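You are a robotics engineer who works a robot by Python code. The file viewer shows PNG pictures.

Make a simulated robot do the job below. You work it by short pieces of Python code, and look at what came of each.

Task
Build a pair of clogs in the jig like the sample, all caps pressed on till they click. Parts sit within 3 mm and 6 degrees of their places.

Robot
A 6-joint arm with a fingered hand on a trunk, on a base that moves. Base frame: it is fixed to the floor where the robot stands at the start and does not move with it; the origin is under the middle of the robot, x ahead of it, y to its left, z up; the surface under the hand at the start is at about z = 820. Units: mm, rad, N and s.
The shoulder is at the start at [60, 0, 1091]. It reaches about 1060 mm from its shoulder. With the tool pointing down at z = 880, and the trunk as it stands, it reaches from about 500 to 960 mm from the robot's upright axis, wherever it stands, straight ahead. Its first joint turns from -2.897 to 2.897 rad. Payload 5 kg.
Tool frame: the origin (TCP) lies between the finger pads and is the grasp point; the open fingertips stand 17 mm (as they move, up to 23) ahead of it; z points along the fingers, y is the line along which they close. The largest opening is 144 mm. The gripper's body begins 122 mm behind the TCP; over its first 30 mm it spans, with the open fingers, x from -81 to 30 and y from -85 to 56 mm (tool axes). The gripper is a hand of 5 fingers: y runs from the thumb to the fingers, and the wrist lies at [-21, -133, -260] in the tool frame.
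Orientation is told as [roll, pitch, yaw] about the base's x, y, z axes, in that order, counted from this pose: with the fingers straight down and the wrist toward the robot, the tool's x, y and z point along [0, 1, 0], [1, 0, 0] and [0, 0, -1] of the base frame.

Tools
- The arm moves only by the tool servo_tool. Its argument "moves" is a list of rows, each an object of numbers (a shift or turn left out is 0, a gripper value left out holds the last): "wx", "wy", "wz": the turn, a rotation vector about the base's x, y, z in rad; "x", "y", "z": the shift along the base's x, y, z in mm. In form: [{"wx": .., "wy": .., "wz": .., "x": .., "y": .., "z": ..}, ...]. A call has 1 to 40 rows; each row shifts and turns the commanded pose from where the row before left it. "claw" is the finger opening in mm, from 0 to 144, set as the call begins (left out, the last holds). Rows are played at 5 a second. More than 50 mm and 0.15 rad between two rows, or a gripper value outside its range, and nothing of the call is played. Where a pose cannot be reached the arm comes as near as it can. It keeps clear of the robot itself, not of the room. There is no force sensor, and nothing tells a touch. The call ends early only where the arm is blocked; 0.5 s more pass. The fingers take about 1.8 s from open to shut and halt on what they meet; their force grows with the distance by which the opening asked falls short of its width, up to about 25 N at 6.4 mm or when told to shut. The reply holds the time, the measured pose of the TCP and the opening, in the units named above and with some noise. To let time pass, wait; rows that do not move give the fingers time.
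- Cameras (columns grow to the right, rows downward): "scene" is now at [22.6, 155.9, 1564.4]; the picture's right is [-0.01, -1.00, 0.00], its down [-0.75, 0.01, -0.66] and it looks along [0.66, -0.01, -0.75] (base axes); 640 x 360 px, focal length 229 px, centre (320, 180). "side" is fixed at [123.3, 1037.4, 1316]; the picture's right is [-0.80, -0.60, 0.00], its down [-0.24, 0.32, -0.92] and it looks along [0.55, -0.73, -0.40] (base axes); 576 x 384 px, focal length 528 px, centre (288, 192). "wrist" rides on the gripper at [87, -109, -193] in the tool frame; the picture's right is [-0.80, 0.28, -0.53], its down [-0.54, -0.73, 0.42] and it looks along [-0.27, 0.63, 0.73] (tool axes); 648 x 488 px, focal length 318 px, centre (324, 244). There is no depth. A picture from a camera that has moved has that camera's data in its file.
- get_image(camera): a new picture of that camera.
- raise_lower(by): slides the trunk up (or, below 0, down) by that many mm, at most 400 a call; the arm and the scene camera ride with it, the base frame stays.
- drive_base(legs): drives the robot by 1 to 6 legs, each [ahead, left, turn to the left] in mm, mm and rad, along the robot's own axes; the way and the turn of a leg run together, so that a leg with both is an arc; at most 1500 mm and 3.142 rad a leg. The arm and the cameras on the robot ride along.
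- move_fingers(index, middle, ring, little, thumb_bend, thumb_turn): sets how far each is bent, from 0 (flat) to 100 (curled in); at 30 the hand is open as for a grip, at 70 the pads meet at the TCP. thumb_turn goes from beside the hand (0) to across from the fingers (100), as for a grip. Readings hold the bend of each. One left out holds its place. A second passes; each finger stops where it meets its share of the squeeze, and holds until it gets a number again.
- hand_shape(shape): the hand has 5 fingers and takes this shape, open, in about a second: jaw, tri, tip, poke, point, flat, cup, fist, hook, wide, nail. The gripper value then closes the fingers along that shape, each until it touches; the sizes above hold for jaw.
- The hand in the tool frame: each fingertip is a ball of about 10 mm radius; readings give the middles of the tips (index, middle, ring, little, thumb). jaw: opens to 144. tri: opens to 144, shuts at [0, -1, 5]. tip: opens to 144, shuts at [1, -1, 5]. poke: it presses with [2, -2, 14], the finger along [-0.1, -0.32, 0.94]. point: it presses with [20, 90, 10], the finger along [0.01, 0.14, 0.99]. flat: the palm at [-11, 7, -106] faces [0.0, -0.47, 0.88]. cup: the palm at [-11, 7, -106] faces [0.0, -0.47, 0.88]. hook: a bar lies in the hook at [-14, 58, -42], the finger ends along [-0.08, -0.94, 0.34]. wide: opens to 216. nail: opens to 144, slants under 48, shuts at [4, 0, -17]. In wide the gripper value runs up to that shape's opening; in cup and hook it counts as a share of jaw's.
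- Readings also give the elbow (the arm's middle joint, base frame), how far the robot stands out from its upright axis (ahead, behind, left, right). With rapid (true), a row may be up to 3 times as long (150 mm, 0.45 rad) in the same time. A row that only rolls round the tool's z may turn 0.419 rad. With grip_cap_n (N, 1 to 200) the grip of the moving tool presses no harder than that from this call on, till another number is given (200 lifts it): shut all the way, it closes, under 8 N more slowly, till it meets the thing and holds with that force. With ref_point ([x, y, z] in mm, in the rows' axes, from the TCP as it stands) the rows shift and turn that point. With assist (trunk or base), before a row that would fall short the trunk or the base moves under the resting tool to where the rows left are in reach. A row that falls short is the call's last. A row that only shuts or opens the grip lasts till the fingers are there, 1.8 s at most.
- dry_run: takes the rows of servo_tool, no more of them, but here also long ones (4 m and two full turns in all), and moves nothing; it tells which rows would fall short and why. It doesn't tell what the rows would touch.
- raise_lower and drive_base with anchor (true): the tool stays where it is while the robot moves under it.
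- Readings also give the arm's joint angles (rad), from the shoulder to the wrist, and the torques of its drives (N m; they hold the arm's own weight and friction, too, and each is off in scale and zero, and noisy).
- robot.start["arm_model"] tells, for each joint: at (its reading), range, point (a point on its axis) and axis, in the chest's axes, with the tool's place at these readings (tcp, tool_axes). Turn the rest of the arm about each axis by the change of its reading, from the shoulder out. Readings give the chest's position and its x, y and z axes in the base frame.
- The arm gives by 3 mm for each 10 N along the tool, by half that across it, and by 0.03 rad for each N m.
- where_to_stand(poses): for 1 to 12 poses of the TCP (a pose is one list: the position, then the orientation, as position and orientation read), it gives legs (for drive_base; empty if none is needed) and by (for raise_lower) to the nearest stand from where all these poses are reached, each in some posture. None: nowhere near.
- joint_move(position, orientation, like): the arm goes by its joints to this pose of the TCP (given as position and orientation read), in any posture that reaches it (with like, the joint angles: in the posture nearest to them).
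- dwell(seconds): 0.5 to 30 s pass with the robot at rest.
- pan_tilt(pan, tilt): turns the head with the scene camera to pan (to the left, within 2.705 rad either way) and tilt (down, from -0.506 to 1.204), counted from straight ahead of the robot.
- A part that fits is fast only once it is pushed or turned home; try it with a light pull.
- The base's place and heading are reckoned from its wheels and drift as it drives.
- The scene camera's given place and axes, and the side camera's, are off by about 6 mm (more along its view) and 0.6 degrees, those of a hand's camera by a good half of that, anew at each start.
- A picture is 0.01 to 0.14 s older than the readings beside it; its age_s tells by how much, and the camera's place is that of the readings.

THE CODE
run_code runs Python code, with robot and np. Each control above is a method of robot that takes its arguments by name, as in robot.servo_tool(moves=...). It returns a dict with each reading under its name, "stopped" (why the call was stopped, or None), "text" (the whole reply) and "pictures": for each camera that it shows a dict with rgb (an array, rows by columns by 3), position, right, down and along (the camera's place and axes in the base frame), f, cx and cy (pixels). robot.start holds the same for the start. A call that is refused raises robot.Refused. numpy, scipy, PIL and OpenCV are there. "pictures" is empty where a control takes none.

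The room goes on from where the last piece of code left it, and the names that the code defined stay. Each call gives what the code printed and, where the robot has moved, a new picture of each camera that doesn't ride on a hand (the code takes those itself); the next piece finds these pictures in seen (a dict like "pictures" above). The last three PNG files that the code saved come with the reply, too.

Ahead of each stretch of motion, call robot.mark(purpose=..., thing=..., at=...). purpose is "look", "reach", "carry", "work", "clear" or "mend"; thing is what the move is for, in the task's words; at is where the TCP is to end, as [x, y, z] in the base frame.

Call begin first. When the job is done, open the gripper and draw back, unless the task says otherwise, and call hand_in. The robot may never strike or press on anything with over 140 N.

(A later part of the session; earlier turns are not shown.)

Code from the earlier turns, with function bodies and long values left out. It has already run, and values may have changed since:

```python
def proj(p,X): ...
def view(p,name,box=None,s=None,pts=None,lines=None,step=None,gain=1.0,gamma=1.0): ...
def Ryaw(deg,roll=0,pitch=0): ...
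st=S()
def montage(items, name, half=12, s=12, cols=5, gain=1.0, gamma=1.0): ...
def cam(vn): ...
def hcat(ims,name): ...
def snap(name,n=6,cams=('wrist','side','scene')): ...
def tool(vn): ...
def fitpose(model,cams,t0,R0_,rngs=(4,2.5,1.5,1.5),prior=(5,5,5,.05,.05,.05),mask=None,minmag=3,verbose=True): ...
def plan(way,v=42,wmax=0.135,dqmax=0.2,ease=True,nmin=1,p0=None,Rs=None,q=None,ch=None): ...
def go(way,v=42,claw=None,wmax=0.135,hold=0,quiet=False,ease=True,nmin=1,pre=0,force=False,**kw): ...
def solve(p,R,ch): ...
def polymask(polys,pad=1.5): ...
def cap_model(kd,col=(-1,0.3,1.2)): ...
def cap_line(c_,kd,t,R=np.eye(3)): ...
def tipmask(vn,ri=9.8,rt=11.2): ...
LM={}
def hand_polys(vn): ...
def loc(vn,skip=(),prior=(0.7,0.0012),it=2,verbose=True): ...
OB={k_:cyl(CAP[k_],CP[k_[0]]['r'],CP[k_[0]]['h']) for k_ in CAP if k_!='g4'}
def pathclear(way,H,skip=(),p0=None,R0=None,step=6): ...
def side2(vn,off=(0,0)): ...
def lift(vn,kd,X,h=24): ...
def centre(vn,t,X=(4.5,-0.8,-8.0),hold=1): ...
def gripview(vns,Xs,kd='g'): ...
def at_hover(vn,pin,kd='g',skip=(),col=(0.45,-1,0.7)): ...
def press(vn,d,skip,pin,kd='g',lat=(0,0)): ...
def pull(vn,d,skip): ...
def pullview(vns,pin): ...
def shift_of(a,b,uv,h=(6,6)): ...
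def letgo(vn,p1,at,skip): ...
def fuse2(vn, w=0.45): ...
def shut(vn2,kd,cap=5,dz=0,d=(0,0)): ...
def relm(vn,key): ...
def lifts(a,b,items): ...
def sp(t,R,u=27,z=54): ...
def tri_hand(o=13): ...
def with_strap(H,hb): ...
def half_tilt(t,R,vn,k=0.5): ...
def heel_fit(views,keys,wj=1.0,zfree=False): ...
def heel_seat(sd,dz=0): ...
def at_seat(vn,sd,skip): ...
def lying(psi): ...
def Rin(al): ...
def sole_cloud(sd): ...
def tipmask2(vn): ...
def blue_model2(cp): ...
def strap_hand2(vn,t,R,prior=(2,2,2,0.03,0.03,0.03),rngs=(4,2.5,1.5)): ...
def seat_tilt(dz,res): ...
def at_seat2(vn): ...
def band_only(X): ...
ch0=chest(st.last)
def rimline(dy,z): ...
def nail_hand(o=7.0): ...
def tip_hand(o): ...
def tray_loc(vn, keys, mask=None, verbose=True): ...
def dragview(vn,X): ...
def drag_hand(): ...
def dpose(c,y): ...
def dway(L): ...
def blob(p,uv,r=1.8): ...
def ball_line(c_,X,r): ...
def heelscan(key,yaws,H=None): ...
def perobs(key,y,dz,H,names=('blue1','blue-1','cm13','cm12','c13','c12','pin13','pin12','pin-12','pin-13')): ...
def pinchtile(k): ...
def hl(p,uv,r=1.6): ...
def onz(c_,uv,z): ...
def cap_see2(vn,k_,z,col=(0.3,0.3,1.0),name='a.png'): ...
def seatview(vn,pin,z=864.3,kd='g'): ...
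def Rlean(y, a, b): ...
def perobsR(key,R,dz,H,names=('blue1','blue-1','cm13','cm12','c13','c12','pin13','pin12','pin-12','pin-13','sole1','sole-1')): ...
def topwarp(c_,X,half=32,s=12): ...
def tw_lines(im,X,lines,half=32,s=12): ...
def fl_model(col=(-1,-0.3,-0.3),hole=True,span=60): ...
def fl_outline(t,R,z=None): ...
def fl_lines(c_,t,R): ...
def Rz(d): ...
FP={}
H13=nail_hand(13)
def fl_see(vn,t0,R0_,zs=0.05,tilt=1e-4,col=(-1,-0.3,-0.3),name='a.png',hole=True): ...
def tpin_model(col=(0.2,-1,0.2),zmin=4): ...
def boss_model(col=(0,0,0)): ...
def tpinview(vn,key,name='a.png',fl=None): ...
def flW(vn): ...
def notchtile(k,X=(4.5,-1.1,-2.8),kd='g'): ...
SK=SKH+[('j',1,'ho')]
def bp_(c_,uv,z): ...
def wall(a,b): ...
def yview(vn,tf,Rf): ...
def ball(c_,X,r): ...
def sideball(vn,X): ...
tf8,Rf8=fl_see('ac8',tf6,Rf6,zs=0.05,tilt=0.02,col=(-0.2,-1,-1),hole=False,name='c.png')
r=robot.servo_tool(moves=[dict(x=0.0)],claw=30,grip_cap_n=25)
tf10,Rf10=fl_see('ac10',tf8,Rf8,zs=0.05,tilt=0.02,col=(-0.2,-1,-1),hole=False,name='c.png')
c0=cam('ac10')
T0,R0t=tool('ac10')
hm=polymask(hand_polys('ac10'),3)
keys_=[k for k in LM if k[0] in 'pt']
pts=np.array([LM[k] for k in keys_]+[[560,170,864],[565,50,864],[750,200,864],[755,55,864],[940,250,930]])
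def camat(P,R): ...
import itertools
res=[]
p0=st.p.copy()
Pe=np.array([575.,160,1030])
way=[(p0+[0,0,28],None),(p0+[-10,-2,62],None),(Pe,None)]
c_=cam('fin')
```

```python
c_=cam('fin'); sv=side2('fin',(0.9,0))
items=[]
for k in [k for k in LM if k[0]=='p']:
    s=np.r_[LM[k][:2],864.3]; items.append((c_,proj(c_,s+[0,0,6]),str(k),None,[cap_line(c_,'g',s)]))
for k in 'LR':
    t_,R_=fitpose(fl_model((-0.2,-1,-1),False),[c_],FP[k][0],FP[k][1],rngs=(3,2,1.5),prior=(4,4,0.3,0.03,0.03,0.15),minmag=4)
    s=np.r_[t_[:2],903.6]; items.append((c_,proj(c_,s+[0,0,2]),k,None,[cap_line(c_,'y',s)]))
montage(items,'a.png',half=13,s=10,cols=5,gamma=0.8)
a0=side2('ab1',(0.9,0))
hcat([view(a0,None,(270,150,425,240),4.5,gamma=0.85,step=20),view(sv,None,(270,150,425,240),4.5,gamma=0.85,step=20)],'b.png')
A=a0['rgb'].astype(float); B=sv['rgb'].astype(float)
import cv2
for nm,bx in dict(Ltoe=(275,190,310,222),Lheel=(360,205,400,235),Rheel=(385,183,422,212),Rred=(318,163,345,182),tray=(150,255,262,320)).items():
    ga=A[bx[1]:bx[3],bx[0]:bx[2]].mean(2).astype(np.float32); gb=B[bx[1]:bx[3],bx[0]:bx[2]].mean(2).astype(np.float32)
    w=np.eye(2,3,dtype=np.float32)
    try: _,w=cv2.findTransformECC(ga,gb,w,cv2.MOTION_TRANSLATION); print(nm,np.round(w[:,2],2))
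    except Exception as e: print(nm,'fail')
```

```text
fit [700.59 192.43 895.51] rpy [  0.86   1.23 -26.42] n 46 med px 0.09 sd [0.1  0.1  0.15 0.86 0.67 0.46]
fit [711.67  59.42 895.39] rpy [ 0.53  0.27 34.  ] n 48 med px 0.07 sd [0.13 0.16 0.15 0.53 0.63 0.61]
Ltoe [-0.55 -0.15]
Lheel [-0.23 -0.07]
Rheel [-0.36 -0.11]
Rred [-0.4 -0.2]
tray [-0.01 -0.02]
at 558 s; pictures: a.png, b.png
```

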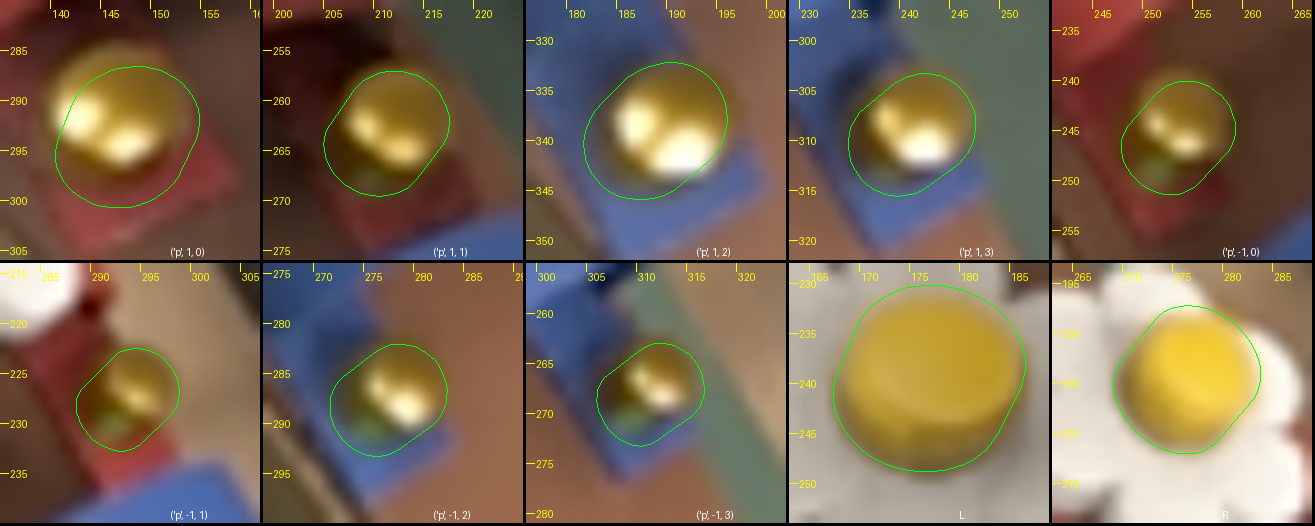

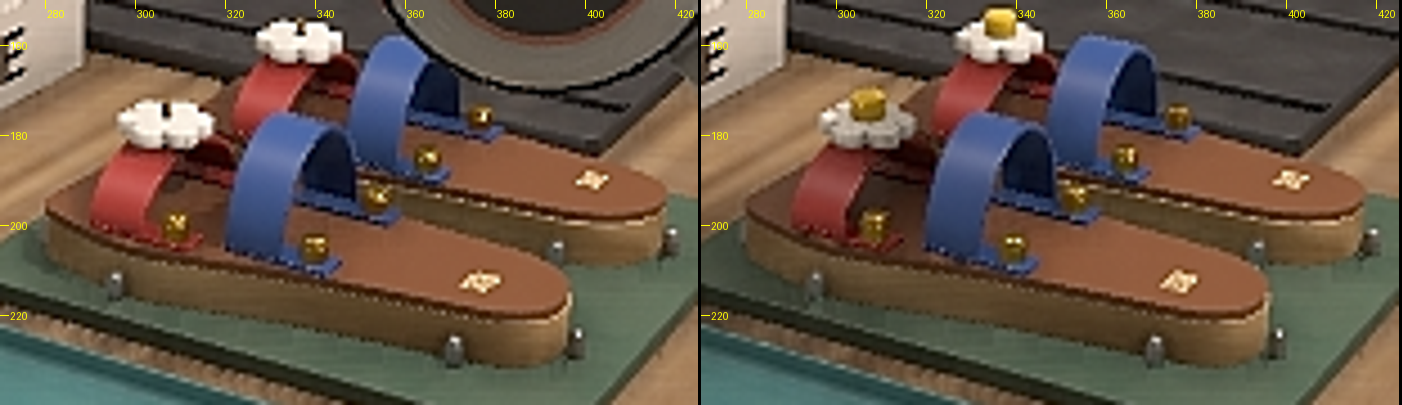

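```python
items=[]
for k,vns in ((('p',1,0),('fin','ac10')),(('p',1,2),('fin','ac10'))):
    cs=[cam(v_) for v_ in vns]+[side2('fin',(0.9,0))]
    s=np.r_[LM[k][:2],864.3]+([1.8,0,0] if k[2]==0 else [0.7,0,0])
    t_,_=fitpose(cap_model('g',(0.45,-1,0.7) if k[2]==0 else (-1,-0.3,1.2)),cs[:2],s,np.eye(3),prior=(4,4,4,1e-4,1e-4,1e-4),rngs=(2.5,1.8,1.2),minmag=2.0)
    print(k,t_)
    for c in cs: items.append((c,proj(c,t_+[0,0,6]),str(k),None,[cap_line(c,'g',t_)]))
montage(items,'a.png',half=13,s=14,cols=3,gamma=0.8)
```

```text
fit [670.32 228.47 864.39] rpy [-0. -0.  0.] n 68 med px 0.33 sd [0.1  0.18 0.4  0.   0.   0.  ]
('p', 1, 0) [670.32 228.47 864.39]
fit [608.46 209.65 863.9 ] rpy [-0. -0. -0.] n 68 med px 0.35 sd [0.08 0.13 0.32 0.   0.   0.  ]
('p', 1, 2) [608.46 209.65 863.9 ]
at 558 s; pictures: a.png
```

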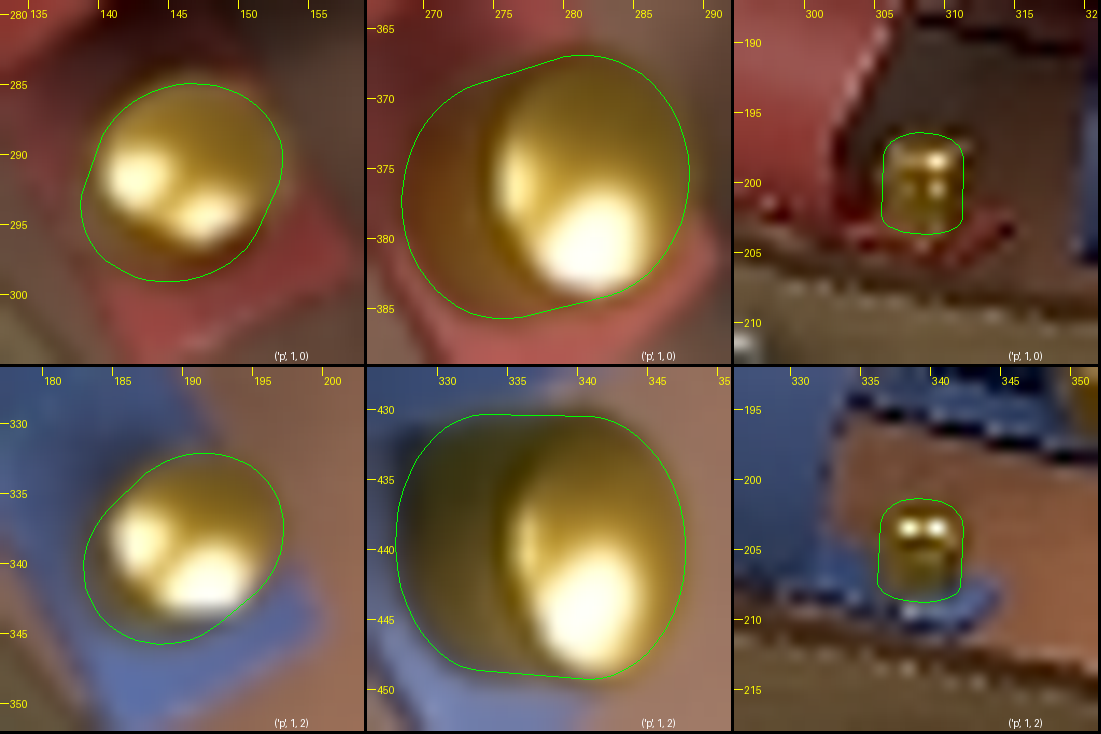

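Request:
hand_in()

```text
Handed in.
```

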